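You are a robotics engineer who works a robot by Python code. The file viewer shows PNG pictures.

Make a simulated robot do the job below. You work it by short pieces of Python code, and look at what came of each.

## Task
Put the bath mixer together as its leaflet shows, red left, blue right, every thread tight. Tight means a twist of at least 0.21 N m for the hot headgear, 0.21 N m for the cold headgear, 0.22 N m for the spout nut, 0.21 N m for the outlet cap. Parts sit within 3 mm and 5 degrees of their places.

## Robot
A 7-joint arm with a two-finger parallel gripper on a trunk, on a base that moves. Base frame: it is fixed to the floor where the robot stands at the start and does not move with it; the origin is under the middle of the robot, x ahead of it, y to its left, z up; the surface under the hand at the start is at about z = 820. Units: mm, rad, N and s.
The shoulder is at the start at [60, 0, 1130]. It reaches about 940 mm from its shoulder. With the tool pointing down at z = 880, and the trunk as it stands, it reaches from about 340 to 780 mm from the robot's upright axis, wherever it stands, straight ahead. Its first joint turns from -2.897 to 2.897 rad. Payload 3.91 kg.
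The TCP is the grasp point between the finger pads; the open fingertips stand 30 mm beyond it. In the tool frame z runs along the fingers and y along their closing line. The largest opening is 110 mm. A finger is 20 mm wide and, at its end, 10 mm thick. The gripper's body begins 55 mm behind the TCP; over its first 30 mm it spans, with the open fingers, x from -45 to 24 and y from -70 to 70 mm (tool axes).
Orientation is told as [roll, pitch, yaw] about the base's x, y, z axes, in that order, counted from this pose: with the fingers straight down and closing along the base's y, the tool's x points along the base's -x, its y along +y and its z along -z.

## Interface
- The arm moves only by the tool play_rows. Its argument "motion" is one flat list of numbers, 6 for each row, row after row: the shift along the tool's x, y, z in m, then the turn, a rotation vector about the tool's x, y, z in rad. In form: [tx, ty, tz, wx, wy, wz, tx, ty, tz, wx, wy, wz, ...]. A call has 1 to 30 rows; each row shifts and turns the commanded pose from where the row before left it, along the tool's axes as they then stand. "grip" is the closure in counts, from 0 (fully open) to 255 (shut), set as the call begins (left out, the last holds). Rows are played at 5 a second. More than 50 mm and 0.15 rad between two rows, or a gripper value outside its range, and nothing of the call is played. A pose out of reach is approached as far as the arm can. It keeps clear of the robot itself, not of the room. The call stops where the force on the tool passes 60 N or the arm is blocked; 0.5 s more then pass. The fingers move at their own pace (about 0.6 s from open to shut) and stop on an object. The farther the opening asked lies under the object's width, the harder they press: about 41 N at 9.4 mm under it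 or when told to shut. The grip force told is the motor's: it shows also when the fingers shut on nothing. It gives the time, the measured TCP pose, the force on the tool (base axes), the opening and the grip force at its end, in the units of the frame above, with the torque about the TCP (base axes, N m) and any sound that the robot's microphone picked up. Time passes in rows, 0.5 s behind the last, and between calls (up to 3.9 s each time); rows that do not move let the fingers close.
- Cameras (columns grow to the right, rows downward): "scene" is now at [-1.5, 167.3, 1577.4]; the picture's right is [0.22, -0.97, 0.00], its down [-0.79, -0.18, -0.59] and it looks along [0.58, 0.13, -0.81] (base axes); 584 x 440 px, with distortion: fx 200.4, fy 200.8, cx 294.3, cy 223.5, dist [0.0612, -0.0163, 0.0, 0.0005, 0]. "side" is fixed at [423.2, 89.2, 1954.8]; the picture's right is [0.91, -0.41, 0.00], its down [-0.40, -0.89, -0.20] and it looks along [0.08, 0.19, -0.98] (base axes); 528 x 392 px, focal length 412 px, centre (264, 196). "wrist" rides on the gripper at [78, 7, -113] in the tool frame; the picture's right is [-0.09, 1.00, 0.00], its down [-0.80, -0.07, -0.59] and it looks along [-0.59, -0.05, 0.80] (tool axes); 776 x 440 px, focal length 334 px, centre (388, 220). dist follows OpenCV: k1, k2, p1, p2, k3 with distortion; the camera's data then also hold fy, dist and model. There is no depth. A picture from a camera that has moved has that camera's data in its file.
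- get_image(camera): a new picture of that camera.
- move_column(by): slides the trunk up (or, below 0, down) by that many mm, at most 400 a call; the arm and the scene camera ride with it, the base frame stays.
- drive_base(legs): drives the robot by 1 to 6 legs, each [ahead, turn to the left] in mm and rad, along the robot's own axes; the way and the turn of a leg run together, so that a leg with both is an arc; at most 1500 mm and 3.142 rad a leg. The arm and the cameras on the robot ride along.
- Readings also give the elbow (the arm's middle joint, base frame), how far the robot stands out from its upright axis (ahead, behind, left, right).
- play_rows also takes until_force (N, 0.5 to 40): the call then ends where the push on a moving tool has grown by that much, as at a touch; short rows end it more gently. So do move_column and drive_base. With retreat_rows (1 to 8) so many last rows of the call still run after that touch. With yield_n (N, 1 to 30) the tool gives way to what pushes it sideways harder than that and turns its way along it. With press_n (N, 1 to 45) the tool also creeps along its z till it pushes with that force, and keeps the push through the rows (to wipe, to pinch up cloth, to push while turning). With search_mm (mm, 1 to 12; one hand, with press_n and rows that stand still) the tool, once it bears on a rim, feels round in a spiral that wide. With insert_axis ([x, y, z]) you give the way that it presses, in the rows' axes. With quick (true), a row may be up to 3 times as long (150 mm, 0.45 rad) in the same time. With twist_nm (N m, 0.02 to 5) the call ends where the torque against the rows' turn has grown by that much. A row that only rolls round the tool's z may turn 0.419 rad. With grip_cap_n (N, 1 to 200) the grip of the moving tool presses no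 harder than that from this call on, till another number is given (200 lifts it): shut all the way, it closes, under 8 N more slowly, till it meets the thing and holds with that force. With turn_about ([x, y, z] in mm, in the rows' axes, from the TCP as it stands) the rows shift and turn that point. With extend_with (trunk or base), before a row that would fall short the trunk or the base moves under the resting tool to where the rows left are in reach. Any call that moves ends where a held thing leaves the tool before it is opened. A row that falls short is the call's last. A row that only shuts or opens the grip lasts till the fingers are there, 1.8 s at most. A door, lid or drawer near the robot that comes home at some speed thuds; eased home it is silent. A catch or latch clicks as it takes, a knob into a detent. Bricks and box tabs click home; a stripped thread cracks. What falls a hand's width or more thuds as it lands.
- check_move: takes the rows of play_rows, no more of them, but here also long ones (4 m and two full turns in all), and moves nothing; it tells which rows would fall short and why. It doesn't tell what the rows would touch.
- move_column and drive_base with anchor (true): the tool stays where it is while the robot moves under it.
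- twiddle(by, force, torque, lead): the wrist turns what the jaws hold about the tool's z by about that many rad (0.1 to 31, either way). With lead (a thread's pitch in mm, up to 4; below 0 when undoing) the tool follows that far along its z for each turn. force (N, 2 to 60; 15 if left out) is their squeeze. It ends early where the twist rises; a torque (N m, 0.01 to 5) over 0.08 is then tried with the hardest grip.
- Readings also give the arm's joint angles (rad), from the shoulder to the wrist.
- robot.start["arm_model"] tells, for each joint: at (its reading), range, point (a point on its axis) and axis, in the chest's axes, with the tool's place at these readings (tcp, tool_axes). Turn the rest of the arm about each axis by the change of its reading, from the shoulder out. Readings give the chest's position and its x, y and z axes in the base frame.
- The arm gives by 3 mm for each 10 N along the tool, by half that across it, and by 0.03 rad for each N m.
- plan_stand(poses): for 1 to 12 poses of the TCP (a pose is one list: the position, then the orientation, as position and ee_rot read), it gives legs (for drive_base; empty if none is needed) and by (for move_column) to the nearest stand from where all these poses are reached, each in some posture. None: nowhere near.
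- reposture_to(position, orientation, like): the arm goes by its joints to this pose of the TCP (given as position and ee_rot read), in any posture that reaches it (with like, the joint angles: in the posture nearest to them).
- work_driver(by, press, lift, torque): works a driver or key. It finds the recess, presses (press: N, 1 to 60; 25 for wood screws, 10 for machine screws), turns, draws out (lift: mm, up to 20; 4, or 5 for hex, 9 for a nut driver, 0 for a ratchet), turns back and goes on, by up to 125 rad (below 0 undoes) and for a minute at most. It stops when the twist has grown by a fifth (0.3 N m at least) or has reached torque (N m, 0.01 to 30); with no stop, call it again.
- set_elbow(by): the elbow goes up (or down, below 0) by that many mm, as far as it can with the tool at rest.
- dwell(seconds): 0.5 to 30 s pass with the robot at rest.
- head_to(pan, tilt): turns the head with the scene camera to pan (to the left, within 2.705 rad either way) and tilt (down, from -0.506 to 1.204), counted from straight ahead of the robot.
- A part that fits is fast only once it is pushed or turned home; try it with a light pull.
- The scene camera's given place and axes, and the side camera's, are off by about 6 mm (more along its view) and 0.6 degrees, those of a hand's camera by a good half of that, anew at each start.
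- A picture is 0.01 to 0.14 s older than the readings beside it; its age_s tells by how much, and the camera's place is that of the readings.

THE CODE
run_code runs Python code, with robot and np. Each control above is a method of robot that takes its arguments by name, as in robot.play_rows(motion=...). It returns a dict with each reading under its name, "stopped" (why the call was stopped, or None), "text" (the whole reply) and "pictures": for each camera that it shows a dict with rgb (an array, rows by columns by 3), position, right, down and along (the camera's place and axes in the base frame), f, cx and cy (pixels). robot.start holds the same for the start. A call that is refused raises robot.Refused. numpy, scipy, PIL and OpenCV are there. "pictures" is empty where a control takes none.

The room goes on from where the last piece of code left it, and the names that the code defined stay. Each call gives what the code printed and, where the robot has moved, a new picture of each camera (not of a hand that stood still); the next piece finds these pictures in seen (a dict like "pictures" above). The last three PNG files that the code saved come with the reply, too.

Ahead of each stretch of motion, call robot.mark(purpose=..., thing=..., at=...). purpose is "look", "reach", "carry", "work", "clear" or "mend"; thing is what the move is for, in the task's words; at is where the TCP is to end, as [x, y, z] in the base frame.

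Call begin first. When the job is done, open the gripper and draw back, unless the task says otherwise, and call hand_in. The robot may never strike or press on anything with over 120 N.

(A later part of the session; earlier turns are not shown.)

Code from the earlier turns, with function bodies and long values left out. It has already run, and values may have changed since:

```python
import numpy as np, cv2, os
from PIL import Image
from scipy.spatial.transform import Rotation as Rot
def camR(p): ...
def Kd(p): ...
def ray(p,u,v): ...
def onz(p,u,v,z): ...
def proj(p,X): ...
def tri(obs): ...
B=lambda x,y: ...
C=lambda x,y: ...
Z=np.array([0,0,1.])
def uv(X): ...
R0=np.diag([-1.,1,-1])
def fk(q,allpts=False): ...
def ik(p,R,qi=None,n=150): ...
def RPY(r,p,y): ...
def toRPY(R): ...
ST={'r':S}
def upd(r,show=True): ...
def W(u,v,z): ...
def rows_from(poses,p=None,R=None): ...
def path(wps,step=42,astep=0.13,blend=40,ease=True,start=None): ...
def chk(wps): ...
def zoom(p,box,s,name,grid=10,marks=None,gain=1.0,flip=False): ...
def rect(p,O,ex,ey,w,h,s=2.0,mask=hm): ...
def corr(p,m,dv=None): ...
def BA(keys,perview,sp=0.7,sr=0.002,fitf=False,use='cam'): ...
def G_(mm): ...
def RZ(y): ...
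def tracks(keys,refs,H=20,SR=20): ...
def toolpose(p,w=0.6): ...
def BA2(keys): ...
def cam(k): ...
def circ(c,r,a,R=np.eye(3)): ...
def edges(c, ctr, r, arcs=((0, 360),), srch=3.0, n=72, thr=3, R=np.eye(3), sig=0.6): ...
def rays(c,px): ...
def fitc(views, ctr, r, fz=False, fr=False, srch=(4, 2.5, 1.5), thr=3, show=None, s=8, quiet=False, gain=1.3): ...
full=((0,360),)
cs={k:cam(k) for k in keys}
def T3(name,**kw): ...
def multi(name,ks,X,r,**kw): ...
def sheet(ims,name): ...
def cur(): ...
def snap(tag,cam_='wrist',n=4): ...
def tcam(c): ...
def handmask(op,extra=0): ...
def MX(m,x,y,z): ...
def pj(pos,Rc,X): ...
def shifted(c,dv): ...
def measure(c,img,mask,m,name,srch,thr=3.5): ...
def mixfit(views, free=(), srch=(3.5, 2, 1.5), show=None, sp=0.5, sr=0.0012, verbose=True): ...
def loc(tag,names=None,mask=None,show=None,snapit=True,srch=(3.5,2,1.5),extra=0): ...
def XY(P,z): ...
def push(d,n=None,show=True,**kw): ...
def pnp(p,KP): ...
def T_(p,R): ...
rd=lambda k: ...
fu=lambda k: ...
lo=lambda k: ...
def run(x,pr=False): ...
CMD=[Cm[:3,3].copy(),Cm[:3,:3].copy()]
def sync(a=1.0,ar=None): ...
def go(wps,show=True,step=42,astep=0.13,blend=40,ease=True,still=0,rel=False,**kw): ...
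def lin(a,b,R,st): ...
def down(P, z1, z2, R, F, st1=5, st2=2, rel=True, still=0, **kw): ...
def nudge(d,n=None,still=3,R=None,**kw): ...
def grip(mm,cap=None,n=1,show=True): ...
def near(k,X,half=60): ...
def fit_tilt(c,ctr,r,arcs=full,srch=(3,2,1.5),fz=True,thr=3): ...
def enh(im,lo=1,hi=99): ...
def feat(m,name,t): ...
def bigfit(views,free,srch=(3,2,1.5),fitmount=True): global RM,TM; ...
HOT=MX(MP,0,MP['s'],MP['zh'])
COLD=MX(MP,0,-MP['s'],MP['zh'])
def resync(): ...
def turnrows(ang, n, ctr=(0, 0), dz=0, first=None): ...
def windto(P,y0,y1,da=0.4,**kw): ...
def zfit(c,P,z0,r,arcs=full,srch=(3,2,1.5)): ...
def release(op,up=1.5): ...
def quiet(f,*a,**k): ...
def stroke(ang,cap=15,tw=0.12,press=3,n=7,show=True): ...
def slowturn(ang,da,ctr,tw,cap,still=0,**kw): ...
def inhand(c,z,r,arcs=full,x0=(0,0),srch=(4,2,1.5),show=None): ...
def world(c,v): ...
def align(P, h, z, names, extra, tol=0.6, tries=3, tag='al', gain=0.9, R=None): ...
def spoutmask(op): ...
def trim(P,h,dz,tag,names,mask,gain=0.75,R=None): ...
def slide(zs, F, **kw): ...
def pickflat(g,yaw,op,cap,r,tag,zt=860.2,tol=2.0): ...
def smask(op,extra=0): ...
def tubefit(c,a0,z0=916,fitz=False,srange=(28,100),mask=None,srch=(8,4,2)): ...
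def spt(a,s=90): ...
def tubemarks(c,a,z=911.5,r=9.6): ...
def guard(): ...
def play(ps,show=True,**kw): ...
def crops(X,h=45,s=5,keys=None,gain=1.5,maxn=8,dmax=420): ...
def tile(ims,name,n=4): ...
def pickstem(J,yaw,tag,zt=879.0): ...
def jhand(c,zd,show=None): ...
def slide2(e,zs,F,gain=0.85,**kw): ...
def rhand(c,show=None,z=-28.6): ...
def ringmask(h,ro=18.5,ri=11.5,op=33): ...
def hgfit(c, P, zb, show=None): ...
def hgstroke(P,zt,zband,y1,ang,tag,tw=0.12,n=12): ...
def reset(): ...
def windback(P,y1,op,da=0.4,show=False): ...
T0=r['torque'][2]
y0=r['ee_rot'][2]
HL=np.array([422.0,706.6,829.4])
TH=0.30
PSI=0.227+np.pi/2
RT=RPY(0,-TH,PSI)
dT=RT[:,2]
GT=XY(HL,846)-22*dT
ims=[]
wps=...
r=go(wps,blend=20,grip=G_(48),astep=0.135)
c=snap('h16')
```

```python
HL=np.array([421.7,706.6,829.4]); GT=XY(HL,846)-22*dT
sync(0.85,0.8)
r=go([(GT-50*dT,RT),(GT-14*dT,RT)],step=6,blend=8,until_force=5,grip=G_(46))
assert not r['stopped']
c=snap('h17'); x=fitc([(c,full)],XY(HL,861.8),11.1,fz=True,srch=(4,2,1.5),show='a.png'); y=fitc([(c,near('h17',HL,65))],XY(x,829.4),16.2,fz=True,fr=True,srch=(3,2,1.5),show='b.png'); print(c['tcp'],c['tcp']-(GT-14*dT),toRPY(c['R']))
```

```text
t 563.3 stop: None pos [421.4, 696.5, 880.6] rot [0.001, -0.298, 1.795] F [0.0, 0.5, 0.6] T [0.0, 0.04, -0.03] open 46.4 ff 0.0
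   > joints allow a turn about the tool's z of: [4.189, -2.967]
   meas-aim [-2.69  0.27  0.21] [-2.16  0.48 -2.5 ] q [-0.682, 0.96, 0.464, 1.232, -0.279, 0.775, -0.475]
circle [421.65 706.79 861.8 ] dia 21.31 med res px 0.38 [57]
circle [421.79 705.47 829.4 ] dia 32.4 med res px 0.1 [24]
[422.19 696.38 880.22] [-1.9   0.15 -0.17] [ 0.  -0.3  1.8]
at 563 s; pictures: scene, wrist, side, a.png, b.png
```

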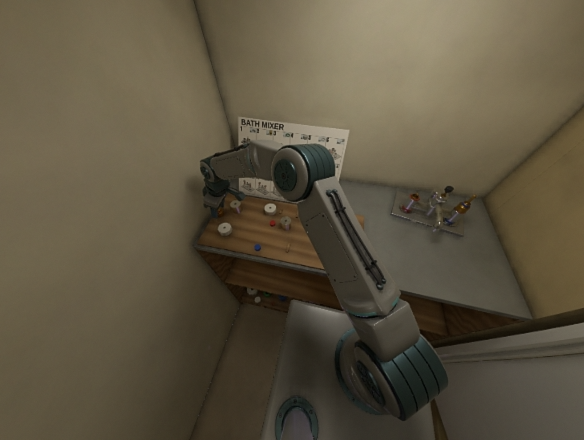

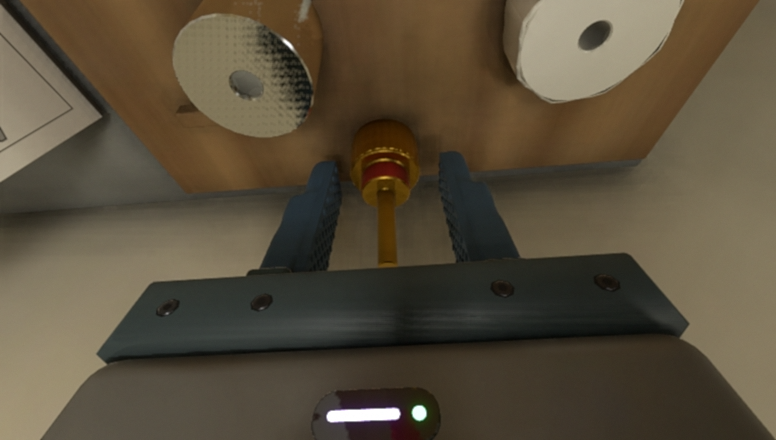

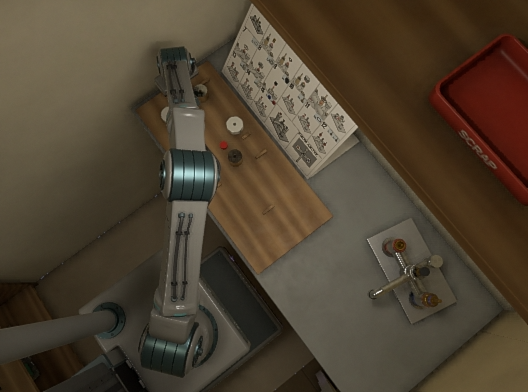

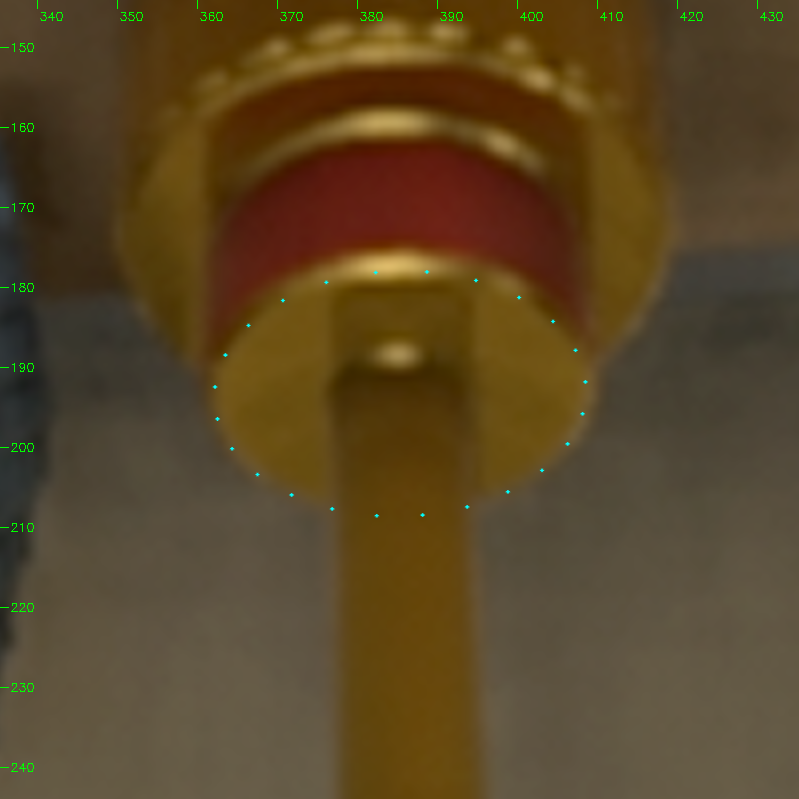

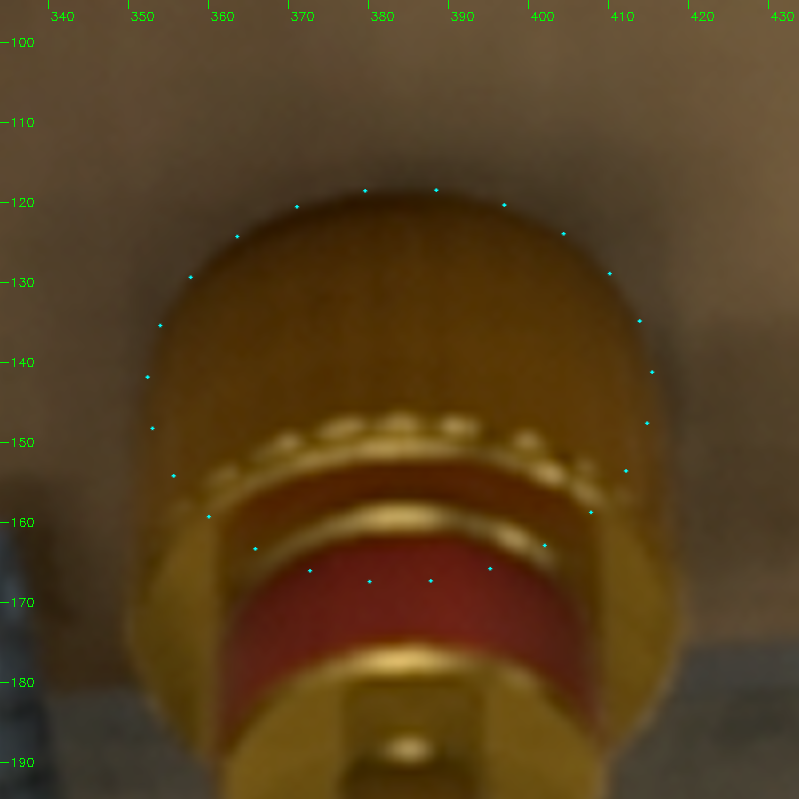

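```python
HL=np.array([421.7,706.1,829.4]); GT=XY(HL,846)-22*dT
sync(0.75,0.5)
r=go([(GT,RT)],step=5,until_force=5,grip=G_(42))
assert not r['stopped']
c=snap('h18'); x=fitc([(c,full)],XY(HL,861.8),11.1,fz=True,srch=(4,2,1.5)); y=fitc([(c,near('h18',HL,65))],XY(x,829.4),16.2,fz=True,fr=True,srch=(3,2,1.5))
m=(x[:3]+y[:3])/2; e=XY(m,846)-22*dT-c['tcp']; ey=e@RT[:,1]; print(e,ey)
assert np.linalg.norm(e)<4
if abs(ey)>0.6 or np.linalg.norm(e)>1.5: nudge(0.75*e,n=1,still=1,show=False)
nudge([0,0,0],n=1,still=1,grip=255,grip_cap_n=30)
c=snap('h19'); x=fitc([(c,full)],XY(HL,861.8),11.1,fz=True,srch=(4,2,1.5),show='a.png'); y=fitc([(c,near('h19',HL,65))],XY(x,829.4),16.2,fz=True,fr=True,srch=(3,2,1.5),show='b.png'); print(c['tcp'],toRPY(c['R'])*1e3)
```

```text
t 564.4 stop: None pos [422.3, 699.5, 865.7] rot [0.004, -0.308, 1.796] F [-0.7, -0.3, 1.0] T [0.0, -0.03, 0.01] open 42.6 ff 0.0
   > joints allow a turn about the tool's z of: [4.189, -2.967]
   meas-aim [-0.86 -0.27 -1.32] [ 6.94  5.51 -0.6 ] q [-0.684, 0.984, 0.463, 1.23, -0.281, 0.747, -0.478]
circle [421.41 706.86 861.8 ] dia 22.15 med res px 0.31 [59]
circle [421.47 706.55 829.4 ] dia 32.4 med res px 0.1 [23]
[1.07 0.07 1.43] -1.0558269560576636
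t 566.1 stop: None pos [423.1, 699.7, 866.2] rot [-0.006, -0.309, 1.798] F [-0.8, -0.7, 0.4] T [0.01, 0.0, 0.0] open 31.4 ff 24.9
   > mean force: [-0.08, 0.03, 0.35]
   > joints allow a turn about the tool's z of: [4.189, -2.967]
circle [421.54 706.29 861.8 ] dia 22.17 med res px 0.27 [57]
circle [421.42 705.92 829.4 ] dia 32.4 med res px 0.09 [23]
[422.59 700.45 867.26] [  -3.98 -308.45 1798.97]
at 566 s; pictures: scene, wrist, side, a.png, b.png
```

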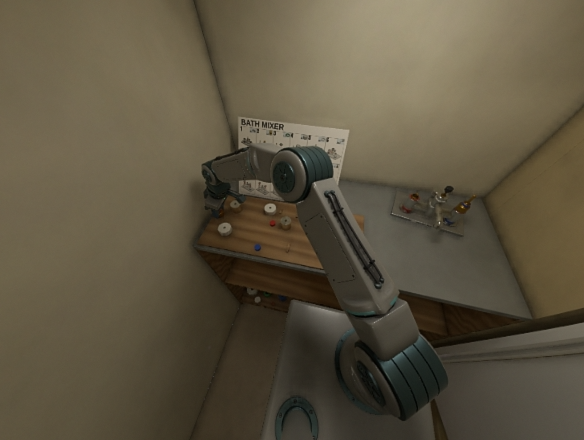

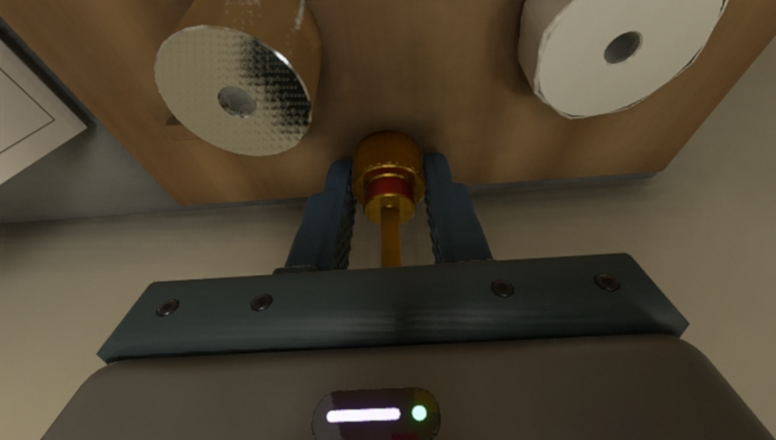

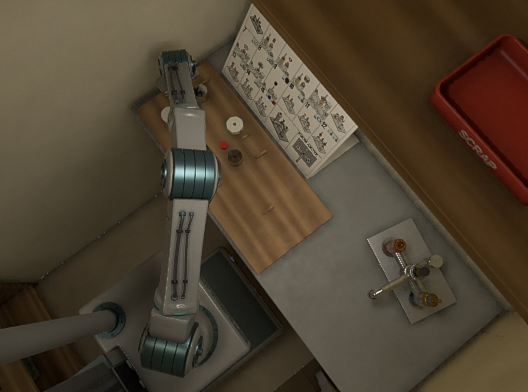

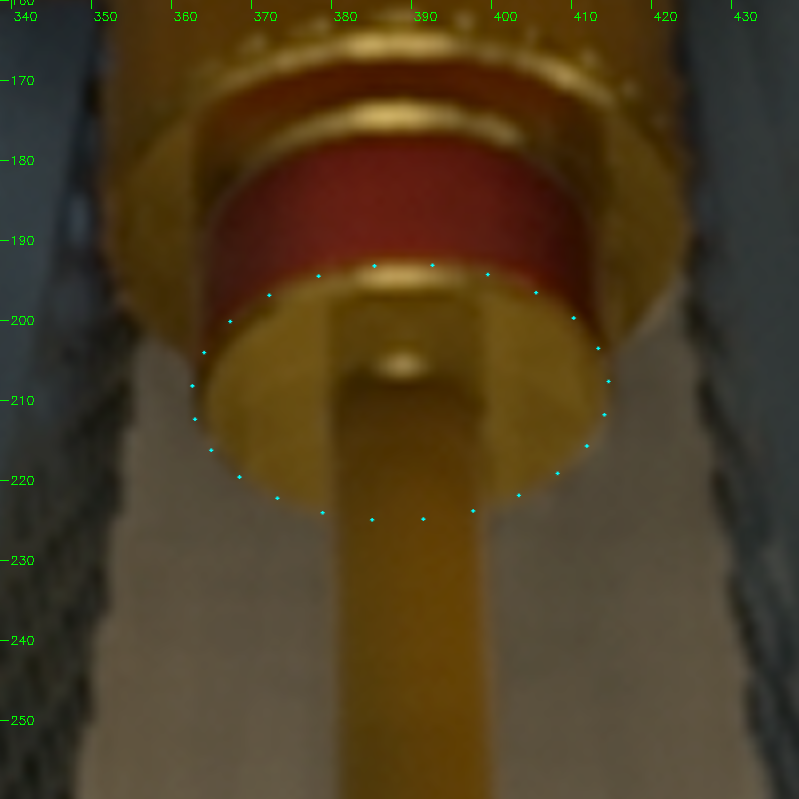

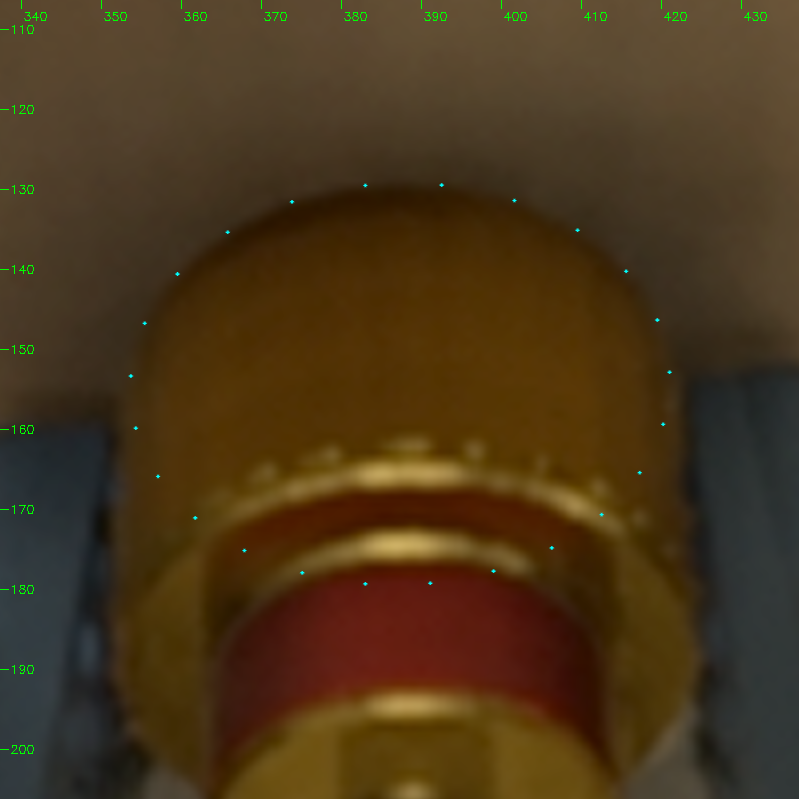

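```python
c=cs['h19']; B=np.array([421.5,706.05,829.4]); hB=R0@c['R'].T@(B-c['tcp']); aB=R0@c['R'].T@Z; print(hB,aB)
hB[1]=0.0
def RTy(y): return RPY(0,-0.3085,y)
def tcpfor(P,R,h): return np.array(P,float)-R@R0.T@h
Rh=RTy(0.15)
robot.mark(purpose='carry',thing='hot headgear',at=[float(a) for a in tcpfor(XY(HOT,906),Rh,hB)])
p=CMD[0].copy(); Rc=CMD[1].copy()
wps=[(p+[3,-12,55],RTy(PSI)),(p+[25,-90,125],RTy(PSI-0.15)),(np.array([600,330,1010.]),RTy(0.95)),(tcpfor(XY(HOT,965)+[-15,25,0],Rh,hB),RTy(0.22)),(tcpfor(XY(HOT,952),Rh,hB),Rh),(tcpfor(XY(HOT,932),Rh,hB),Rh)]
print(chk(wps))
r=go(wps,blend=22,step=38,astep=0.11)
def tmask(op=32):
    m=handmask(op); t=tcam({'rgb':None}); Rr=Rot.align_vectors([aB],[Z])[0].as_matrix(); a=np.arange(16)*np.pi/8
    pts=np.vstack([circ(hB+s*aB,17.7,a,Rr) for s in(-1,33)]); cv2.fillConvexPoly(m,cv2.convexHull(proj(t,pts).astype(np.int32)),1); return m
mh=tmask(); NH=['hot_o','hot_i','back','left','right']
c=loc('h20',names=NH,mask=mh,show='b.png'); Bw=world(c,hB); print(Bw-HOT,'axis',c['R']@R0.T@aB*1e3)
x=fitc([(c,full)],Bw+32.4*Z,11.1,fz=True,srch=(4,2,1.5)); y=fitc([(c,near('h20',Bw,65))],Bw,16.2,fz=True,fr=True,srch=(3,2,1.5),show='a.png'); print(x[:3]-HOT,y[:3]-HOT)
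```

```text
[ -6.06  -0.06 -37.8 ] [ 0.3  -0.    0.95]
every row is in reach
t 571.4 stop: None pos [766.4, 28.0, 965.8] rot [0.003, -0.313, 0.148] F [0.0, 0.3, -1.3] T [0.05, 0.04, -0.01] open 31.4 ff 25.1
   > joints allow a turn about the tool's z of: [4.014, -3.665]
   meas-aim [-0.85 -1.36 -4.06] [ 3.49 -4.03 -1.08] q [0.309, 0.518, 0.021, 1.702, 0.099, 0.618, -0.284]
n 207 med px 0.19
   h20 [-0.04  0.24 -0.08  0.09 -0.78 -1.1 ]
   tcp [766.14  27.43 965.42] rpy mrad [   2.96 -313.61  146.25]
[-0.94 -1.81 20.79] axis [ -4.13  -7.3  999.96]
circle [772.82  28.22 959.99] dia 21.24 med res px 0.18 [54]
circle [771.66  28.29 927.59] dia 32.4 med res px 0.2 [23]
[-0.08 -1.99 53.19] [-1.23 -1.93 20.79]
at 571 s; pictures: scene, wrist, side, b.png, a.png
```

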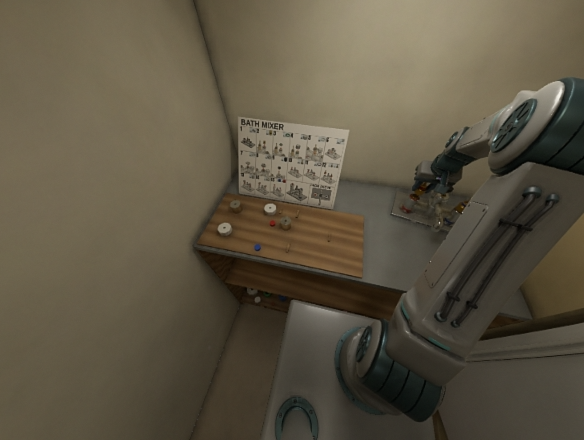

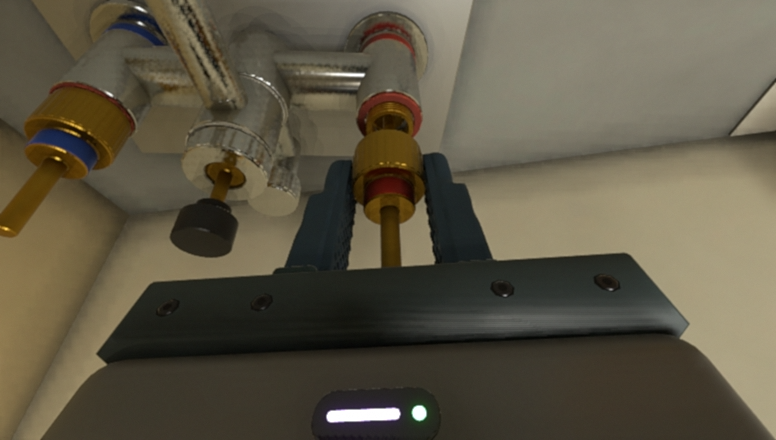

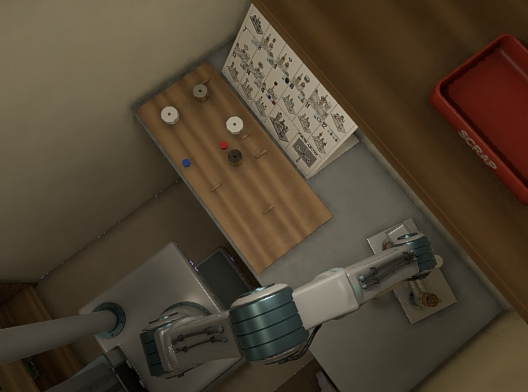

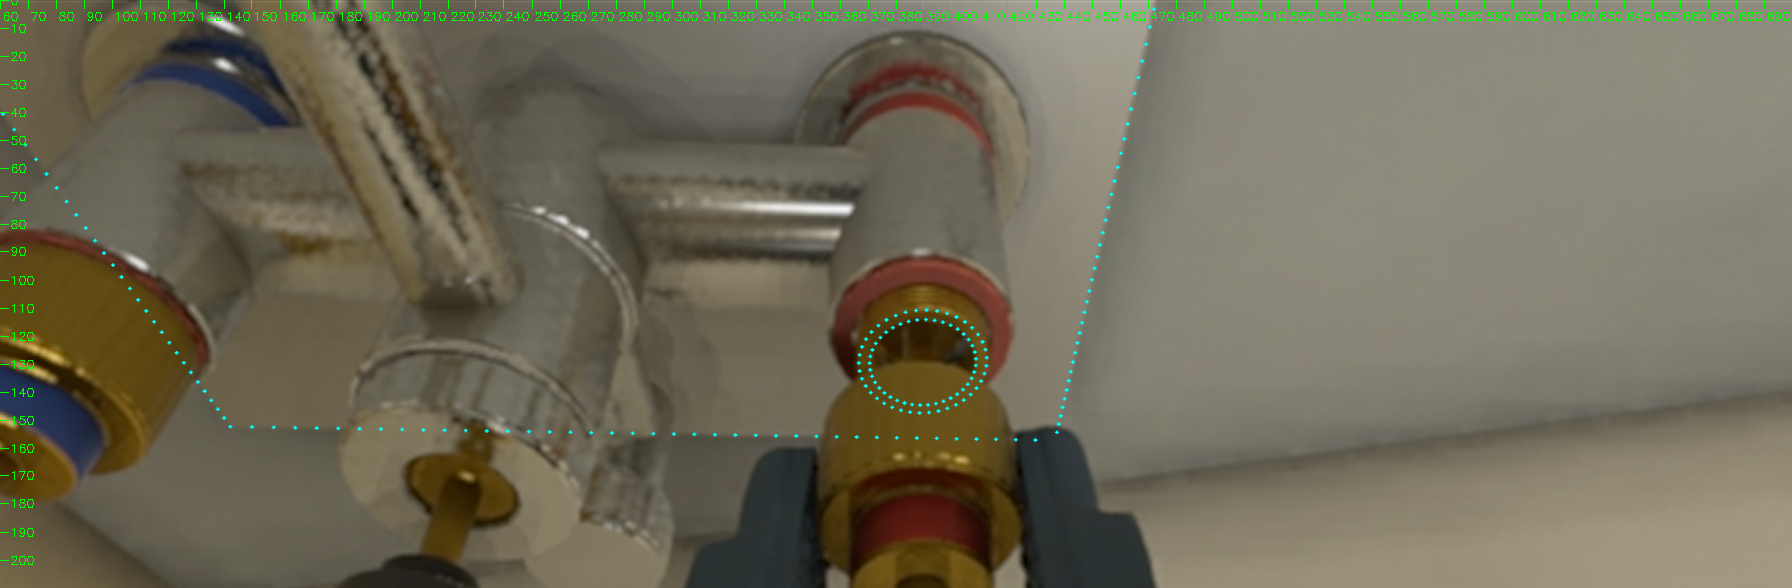

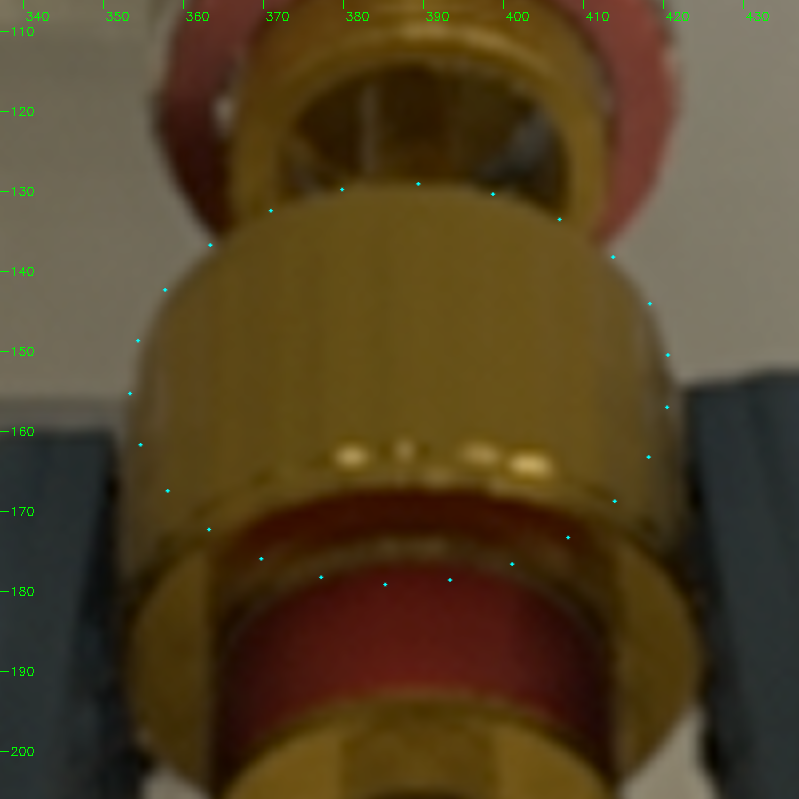

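```python
sync(0,0.7); Rh=RPY(-0.003,-0.3085,0.15); e=Bw-HOT
nudge(np.r_[-0.75*e[:2],-5],n=2,still=0,show=False,R=Rh)
c=quiet(loc,'h21',names=NH,mask=mh); e=world(c,hB)-HOT; print(e,'axis',c['R']@R0.T@aB*1e3)
assert np.linalg.norm(e[:2])<2
z=c['tcp'][2]; r=slide2(e,[(z-e[2]+3.0,2.5)],3,gain=0.7)
c=loc('h22',names=NH,mask=mh); e=world(c,hB)-HOT; print(e,'axis',c['R']@R0.T@aB*1e3); zoom(c,(338,90,438,190),8,'a.png',gain=1.3)
```

```text
[-0.7   0.17 15.7 ] axis [  5.07  -2.14 999.98]
t 573.8 stop: None pos [767.3, 31.2, 948.1] rot [0.0, -0.305, 0.148] F [0.1, 0.6, -1.7] T [0.01, 0.0, 0.01] open 31.4 ff 25.0
   > joints allow a turn about the tool's z of: [4.014, -3.665]
n 146 med px 0.14
   h22 [ 0.38 -0.61  0.09 -0.76 -0.48 -1.28]
   tcp [767.36  30.8  947.84] rpy mrad [  -0.92 -304.89  147.53]
[-0.02  1.37  3.16] axis [  3.95  -2.37 999.99]
at 574 s; pictures: scene, wrist, side, a.png
```

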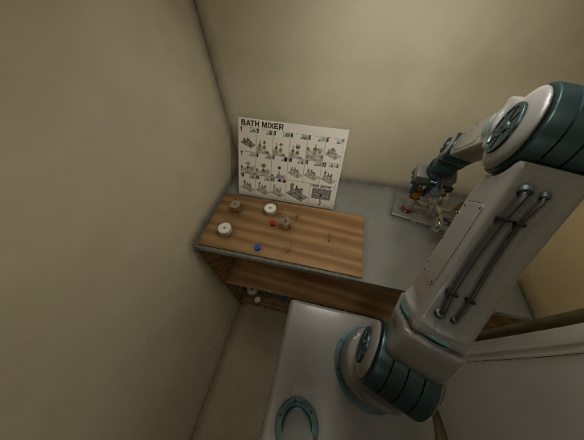

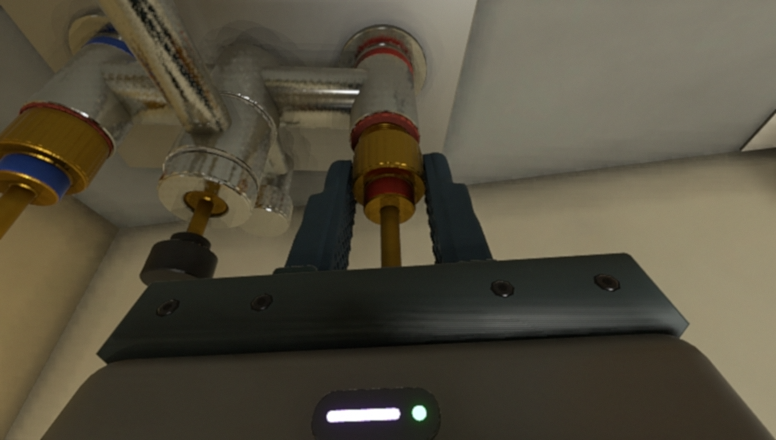

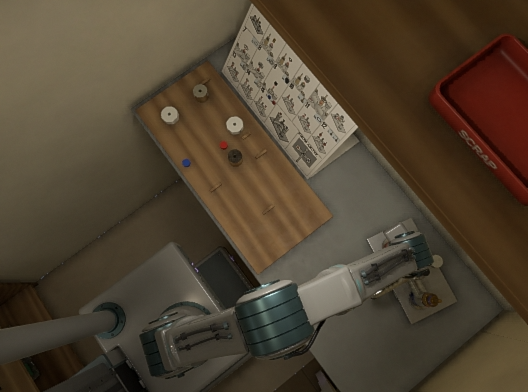

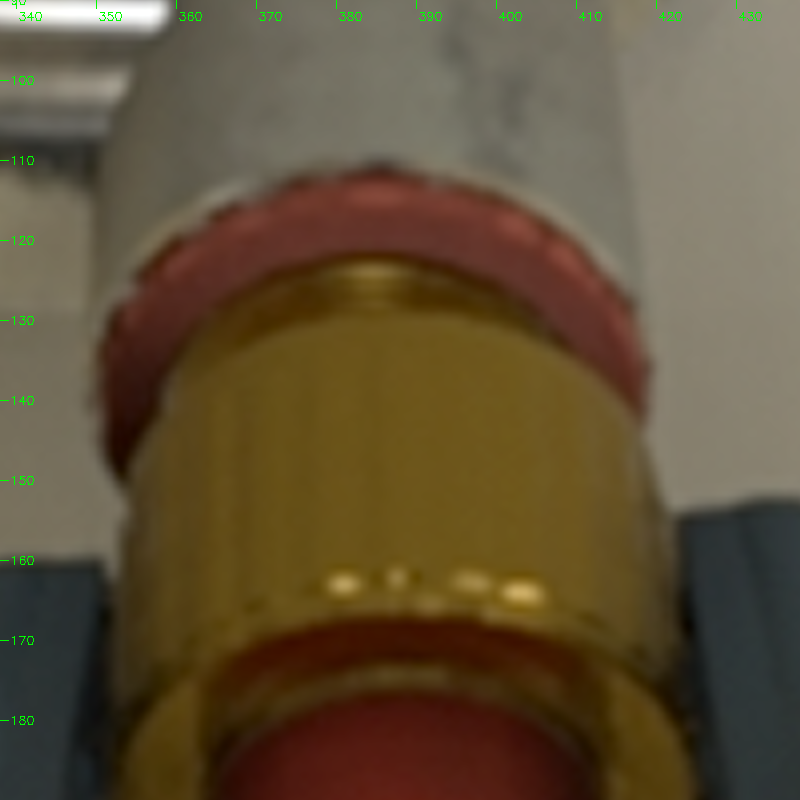

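```python
nudge(np.r_[-0.8*e[:2],-0.5],n=1,still=0,show=False)
c=quiet(loc,'h23',names=NH,mask=mh); e=world(c,hB)-HOT; print(e,'axis',c['R']@R0.T@aB*1e3)
if np.linalg.norm(e[:2])<1.0:
    r=slide2(e,[(c['tcp'][2]-9,1.0)],3,gain=0.7)
    c=loc('h24',names=NH,mask=mh); e=world(c,hB)-HOT; print(e,'axis',c['R']@R0.T@aB*1e3); zoom(c,(338,90,438,190),8,'a.png',gain=1.3)
```

```text
[ 0.02 -0.26  2.56] axis [  5.07  -3.83 999.98]
t 575.9 stop: stopped in row 5: the force on the tool changed by as much as was asked; the commanded pose now lies on the row's line, as far along as the tool got pos [767.5, 29.9, 945.6] rot [0.0, -0.305, 0.148] F [-0.5, -0.4, 0.1] T [-0.03, 0.01, 0.01] open 31.4 ff 24.3
   > joints allow a turn about the tool's z of: [4.014, -3.665]
   > stopped in row 5: the force on the tool changed by as much as was asked; the commanded pose now lies on the row's line, as far along as the tool got
n 149 med px 0.14
   h24 [-0.17  0.55  0.12 -0.03  0.3  -1.13]
   tcp [767.24  29.36 945.11] rpy mrad [  -0.61 -304.96  147.31]
[-0.14 -0.06  0.44] axis [  3.92  -2.67 999.99]
at 576 s; pictures: scene, wrist, side, a.png
```

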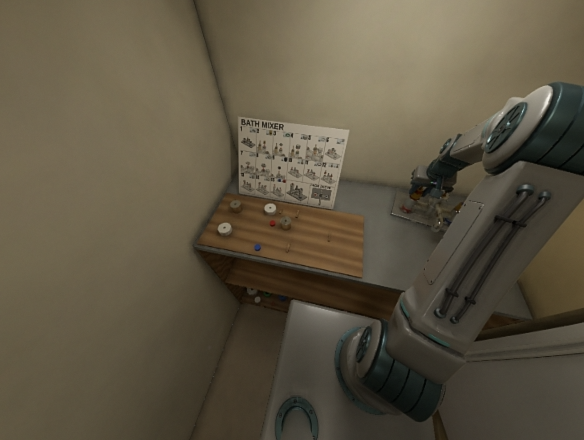

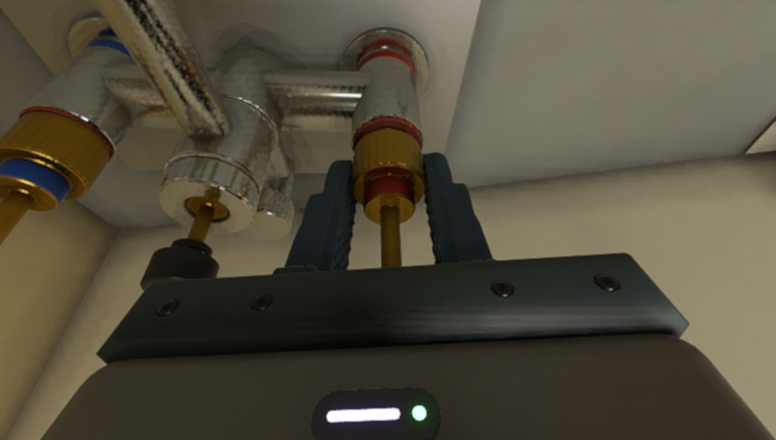

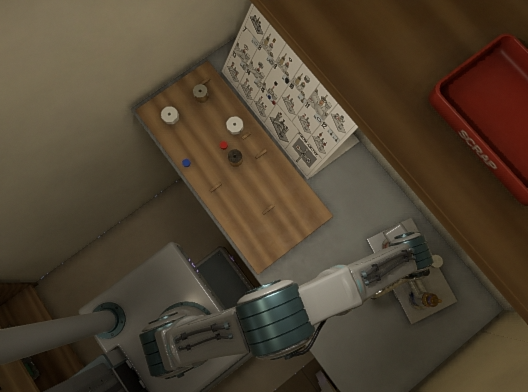

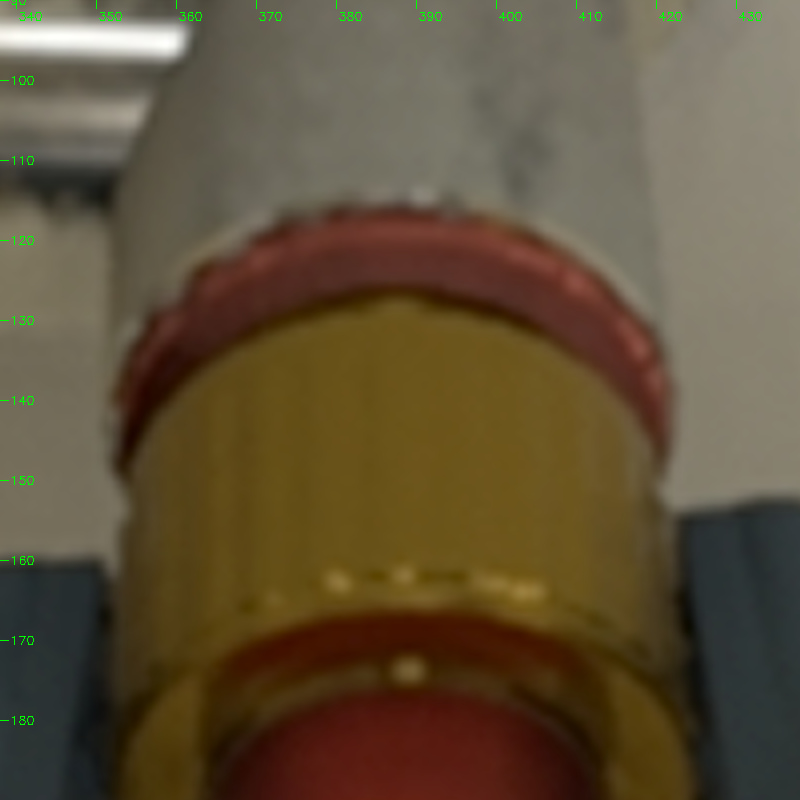

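```python
robot.mark(purpose='work',thing='hot headgear',at=[float(HOT[0]),float(HOT[1]),940])
c=cs['h24']; ax=c['R'].T@(-Z); pt=R0.T@hB; print(ax,pt)
rows=[0.]*6
for da in [0.08]+[0.13]*8+[0.08]:
    Rr=Rot.from_rotvec(ax*da).as_matrix(); t=pt-Rr@pt; rows+=[float(a) for a in np.r_[t/1000,ax*da]]
r=upd(robot.play_rows(motion=rows,press_n=3,insert_axis=[float(a) for a in ax],twist_nm=0.12)); reset()
c=snap('h25'); print(world(c,hB)-HOT,'axis',c['R']@R0.T@aB*1e3); zoom(c,(338,100,438,230),7,'a.png',gain=1.3)
```

```text
[0.3  0.   0.95] [ 6.06  0.   37.8 ]
t 578.4 stop: None pos [770.2, 34.7, 944.8] rot [0.001, -0.304, -1.048] F [-0.9, -0.2, 1.6] T [-0.01, 0.06, 0.06] open 31.3 ff 24.4
   > joints allow a turn about the tool's z of: [2.618, -4.712]
[-0.52 -0.63  1.06] axis [ -1.17  -6.57 999.98]
at 578 s; pictures: scene, wrist, side, a.png
```

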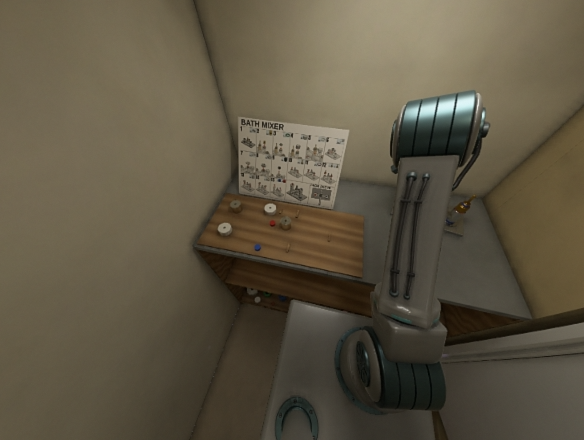

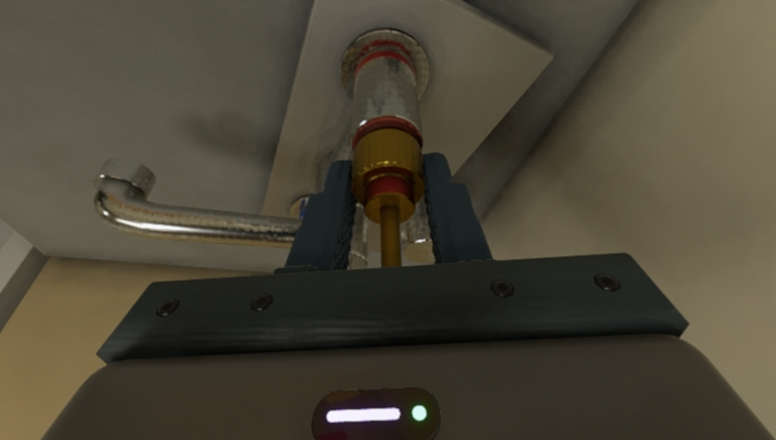

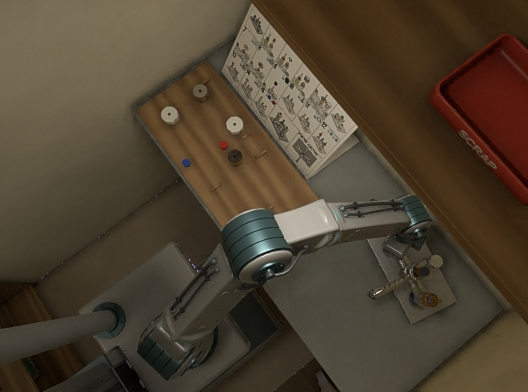

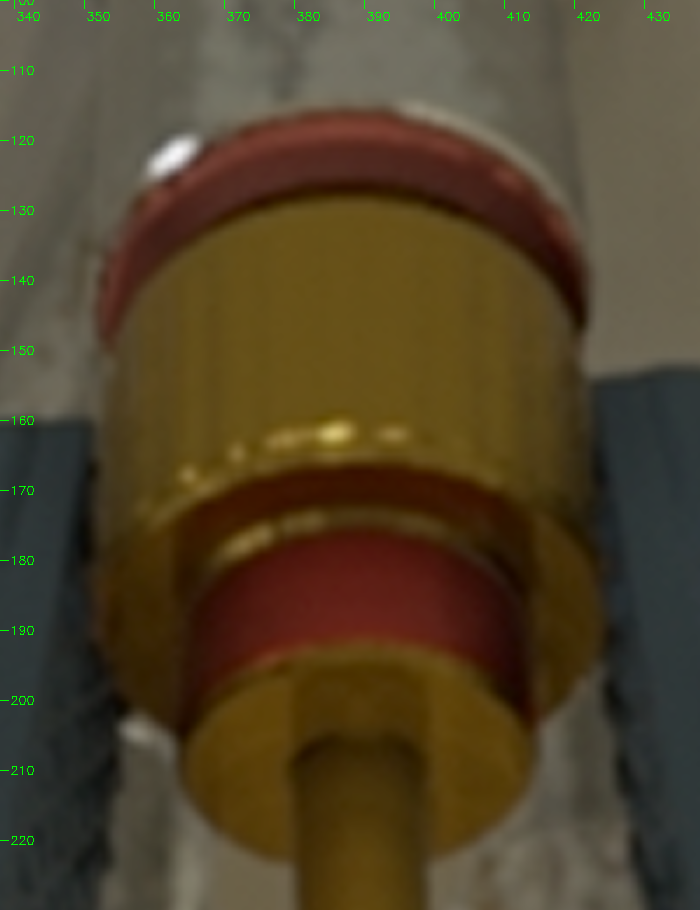

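```python
y0=toRPY(CMD[1])[2]; G=XY(HOT,921.5); ps=[(CMD[0].copy(),CMD[1].copy())]
for i in (1,2,3):
    R=RPY(0,-0.304*(1-i/3),y0+0.09*i); ps.append((G-22*R[:,2]-[0,0,0.4*i],R))
ya=y0+0.27; n=int(np.ceil((1.5-ya)/0.4)); ps+=[(ps[-1][0].copy(),RZ(ya+(1.5-ya)*i/n)) for i in range(1,n+1)]
r=play(ps,grip=G_(44))
turned=1.2
def hgcentre(P,zband,tag):
    c=snap(tag); x=quiet(fitc,[(c,full)],XY(P,zband),11.1,fz=True,srch=(5,3,1.5),show='a.png'); e=x[:2]-c['tcp'][:2]
    print('   centre off',e,'dia',2*x[3],'seen at',x[:2]-P[:2],'tcp',c['tcp'],'rpy',toRPY(c['R']),'F',ST['r']['ft_force']); return e
e=hgcentre(HOT,906.3+32.4-turned*0.239,'h26')
assert np.linalg.norm(e)<4
if np.linalg.norm(e)>0.7: nudge(np.r_[0.8*e,0],n=1,still=0,show=False)
r=stroke(3.8,cap=15,tw=0.12,press=3,n=12); reset(); turned+=3.8; print(r['joint angles'],r['elbow'])
```

```text
t 582.1 stop: None pos [772.8, 31.1, 941.5] rot [-0.001, 0.0, 1.503] F [0.2, -0.1, -0.1] T [0.0, -0.01, -0.01] open 44.3 ff 0.1
   > joints allow a turn about the tool's z of: [5.061, -2.094]
   centre off [-0.4   0.56] dia 22.180520559304316 seen at [-0.42  1.22] tcp [772.87  30.87 941.84] rpy [0.  0.  1.5] F [0.2, -0.1, -0.1]
t 586.6 stop: None pos [772.3, 29.9, 941.1] rot [-0.002, -0.002, -2.305] F [-2.9, -1.0, 1.6] T [0.02, 0.04, 0.03] open 31.4 ff 12.3
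   > joints allow a turn about the tool's z of: [1.396, -5.934]
[-0.126, 0.789, -0.639, 1.422, 0.496, 1.096, 1.934] [462.4, 136.4, 1277.2]
at 587 s; pictures: scene, wrist, side, a.png
```

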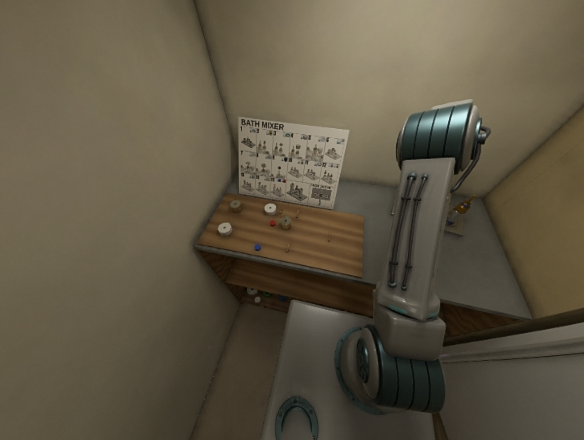

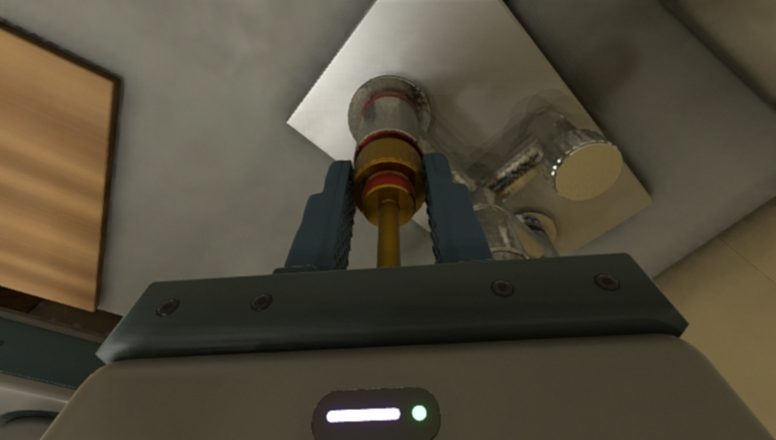

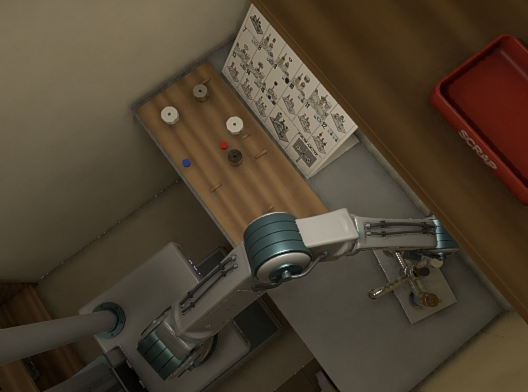

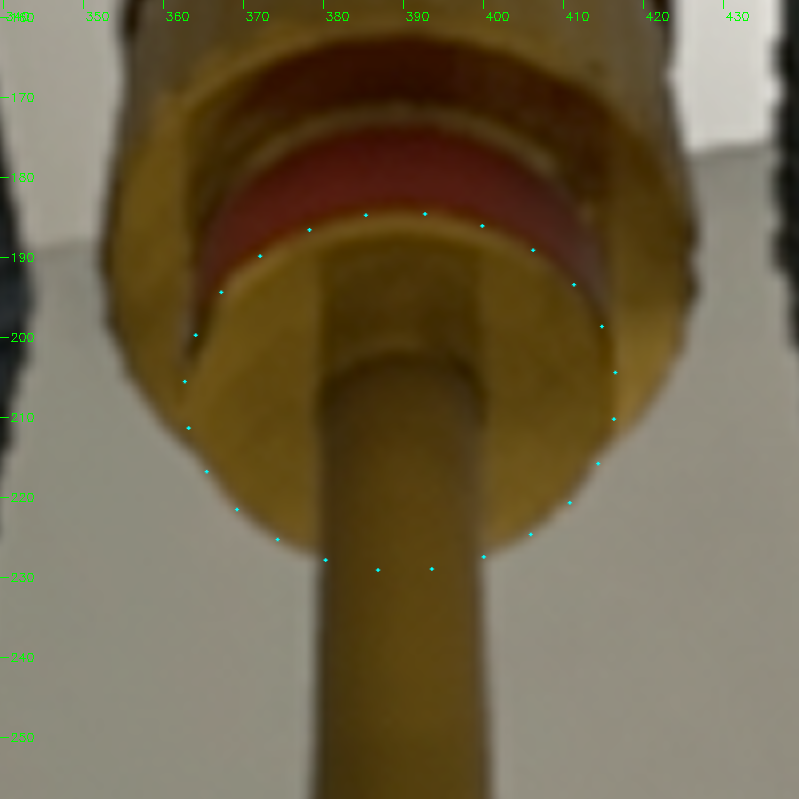

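```python
for i in range(5):
    windback(XY(HOT,941-0.4*i),1.8,43)
    e=hgcentre(HOT,906.3+32.9-turned*0.239,f'h27_{i}')
    assert np.linalg.norm(e)<4.2
    if np.linalg.norm(e)>1.0: nudge(np.r_[0.8*e,0],n=1,still=0,show=False)
    r=stroke(4.2,cap=15,tw=0.12,press=3,n=13 if i<4 else 15); reset()
    if r['stopped']: break
    turned+=4.2
print(turned)
c=snap('h28'); zoom(c,(338,110,438,240),7,'a.png',gain=1.5)
```

```text
centre off [-0.95  0.64] dia 22.20768738212693 seen at [-1.33  1.74] tcp [772.51  31.32 940.66] rpy [-0.    0.    1.81] F [0.4, 0.0, 0.1]
t 595.1 stop: None pos [772.4, 30.4, 940.1] rot [0.004, -0.001, -2.394] F [1.5, -1.8, 2.3] T [0.05, -0.02, -0.03] open 32.0 ff 12.4
   > joints allow a turn about the tool's z of: [1.222, -5.934]
   centre off [-0.65  1.23] dia 22.29414973245179 seen at [-0.89  2.14] tcp [772.65  31.12 940.62] rpy [ 0.   -0.    1.81] F [0.0, -0.9, 0.2]
t 603.4 stop: None pos [770.3, 30.8, 940.2] rot [0.003, 0.007, -2.401] F [1.6, -2.4, 2.1] T [0.02, 0.02, 0.02] open 31.5 ff 11.6
   > joints allow a turn about the tool's z of: [1.222, -5.934]
   centre off [-3.05  1.19] dia 22.026286971102042 seen at [-0.91  1.06] tcp [775.04  30.08 936.68] rpy [0.01 0.   1.81] F [0.1, 0.0, -0.9]
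t 612.2 stop: None pos [771.8, 31.1, 936.9] rot [-0.001, -0.002, -2.401] F [-0.4, 0.1, 3.4] T [0.0, 0.06, 0.06] open 31.4 ff 12.2
   > joints allow a turn about the tool's z of: [1.222, -5.934]
   centre off [-1.42  0.94] dia 22.048644277359443 seen at [-1.5   1.36] tcp [772.81  30.64 940.06] rpy [ 0.01 -0.    1.81] F [-0.5, 0.0, -0.1]
t 621.0 stop: None pos [773.0, 30.6, 937.7] rot [-0.003, 0.001, -2.4] F [0.5, 3.1, 3.0] T [0.02, 0.02, 0.03] open 31.4 ff 12.1
   > joints allow a turn about the tool's z of: [1.222, -5.934]
   centre off [-0.7  -0.45] dia 22.063744978138 seen at [-0.78  0.12] tcp [772.81  30.78 939.38] rpy [0.   0.01 1.81] F [-0.6, 0.4, 0.4]
t 628.5 stop: stopped in row 12: the torque grew by the amount asked; the commanded pose is now the measured one pos [772.7, 30.8, 938.4] rot [-0.003, 0.001, -0.832] F [0.0, 0.1, 0.5] T [0.03, -0.09, -0.11] open 31.5 ff 12.8
   > joints allow a turn about the tool's z of: [2.793, -4.363]
   > stopped in row 12: the torque grew by the amount asked; the commanded pose is now the measured one
21.799999999999997
at 628 s; pictures: scene, wrist, side, a.png
```

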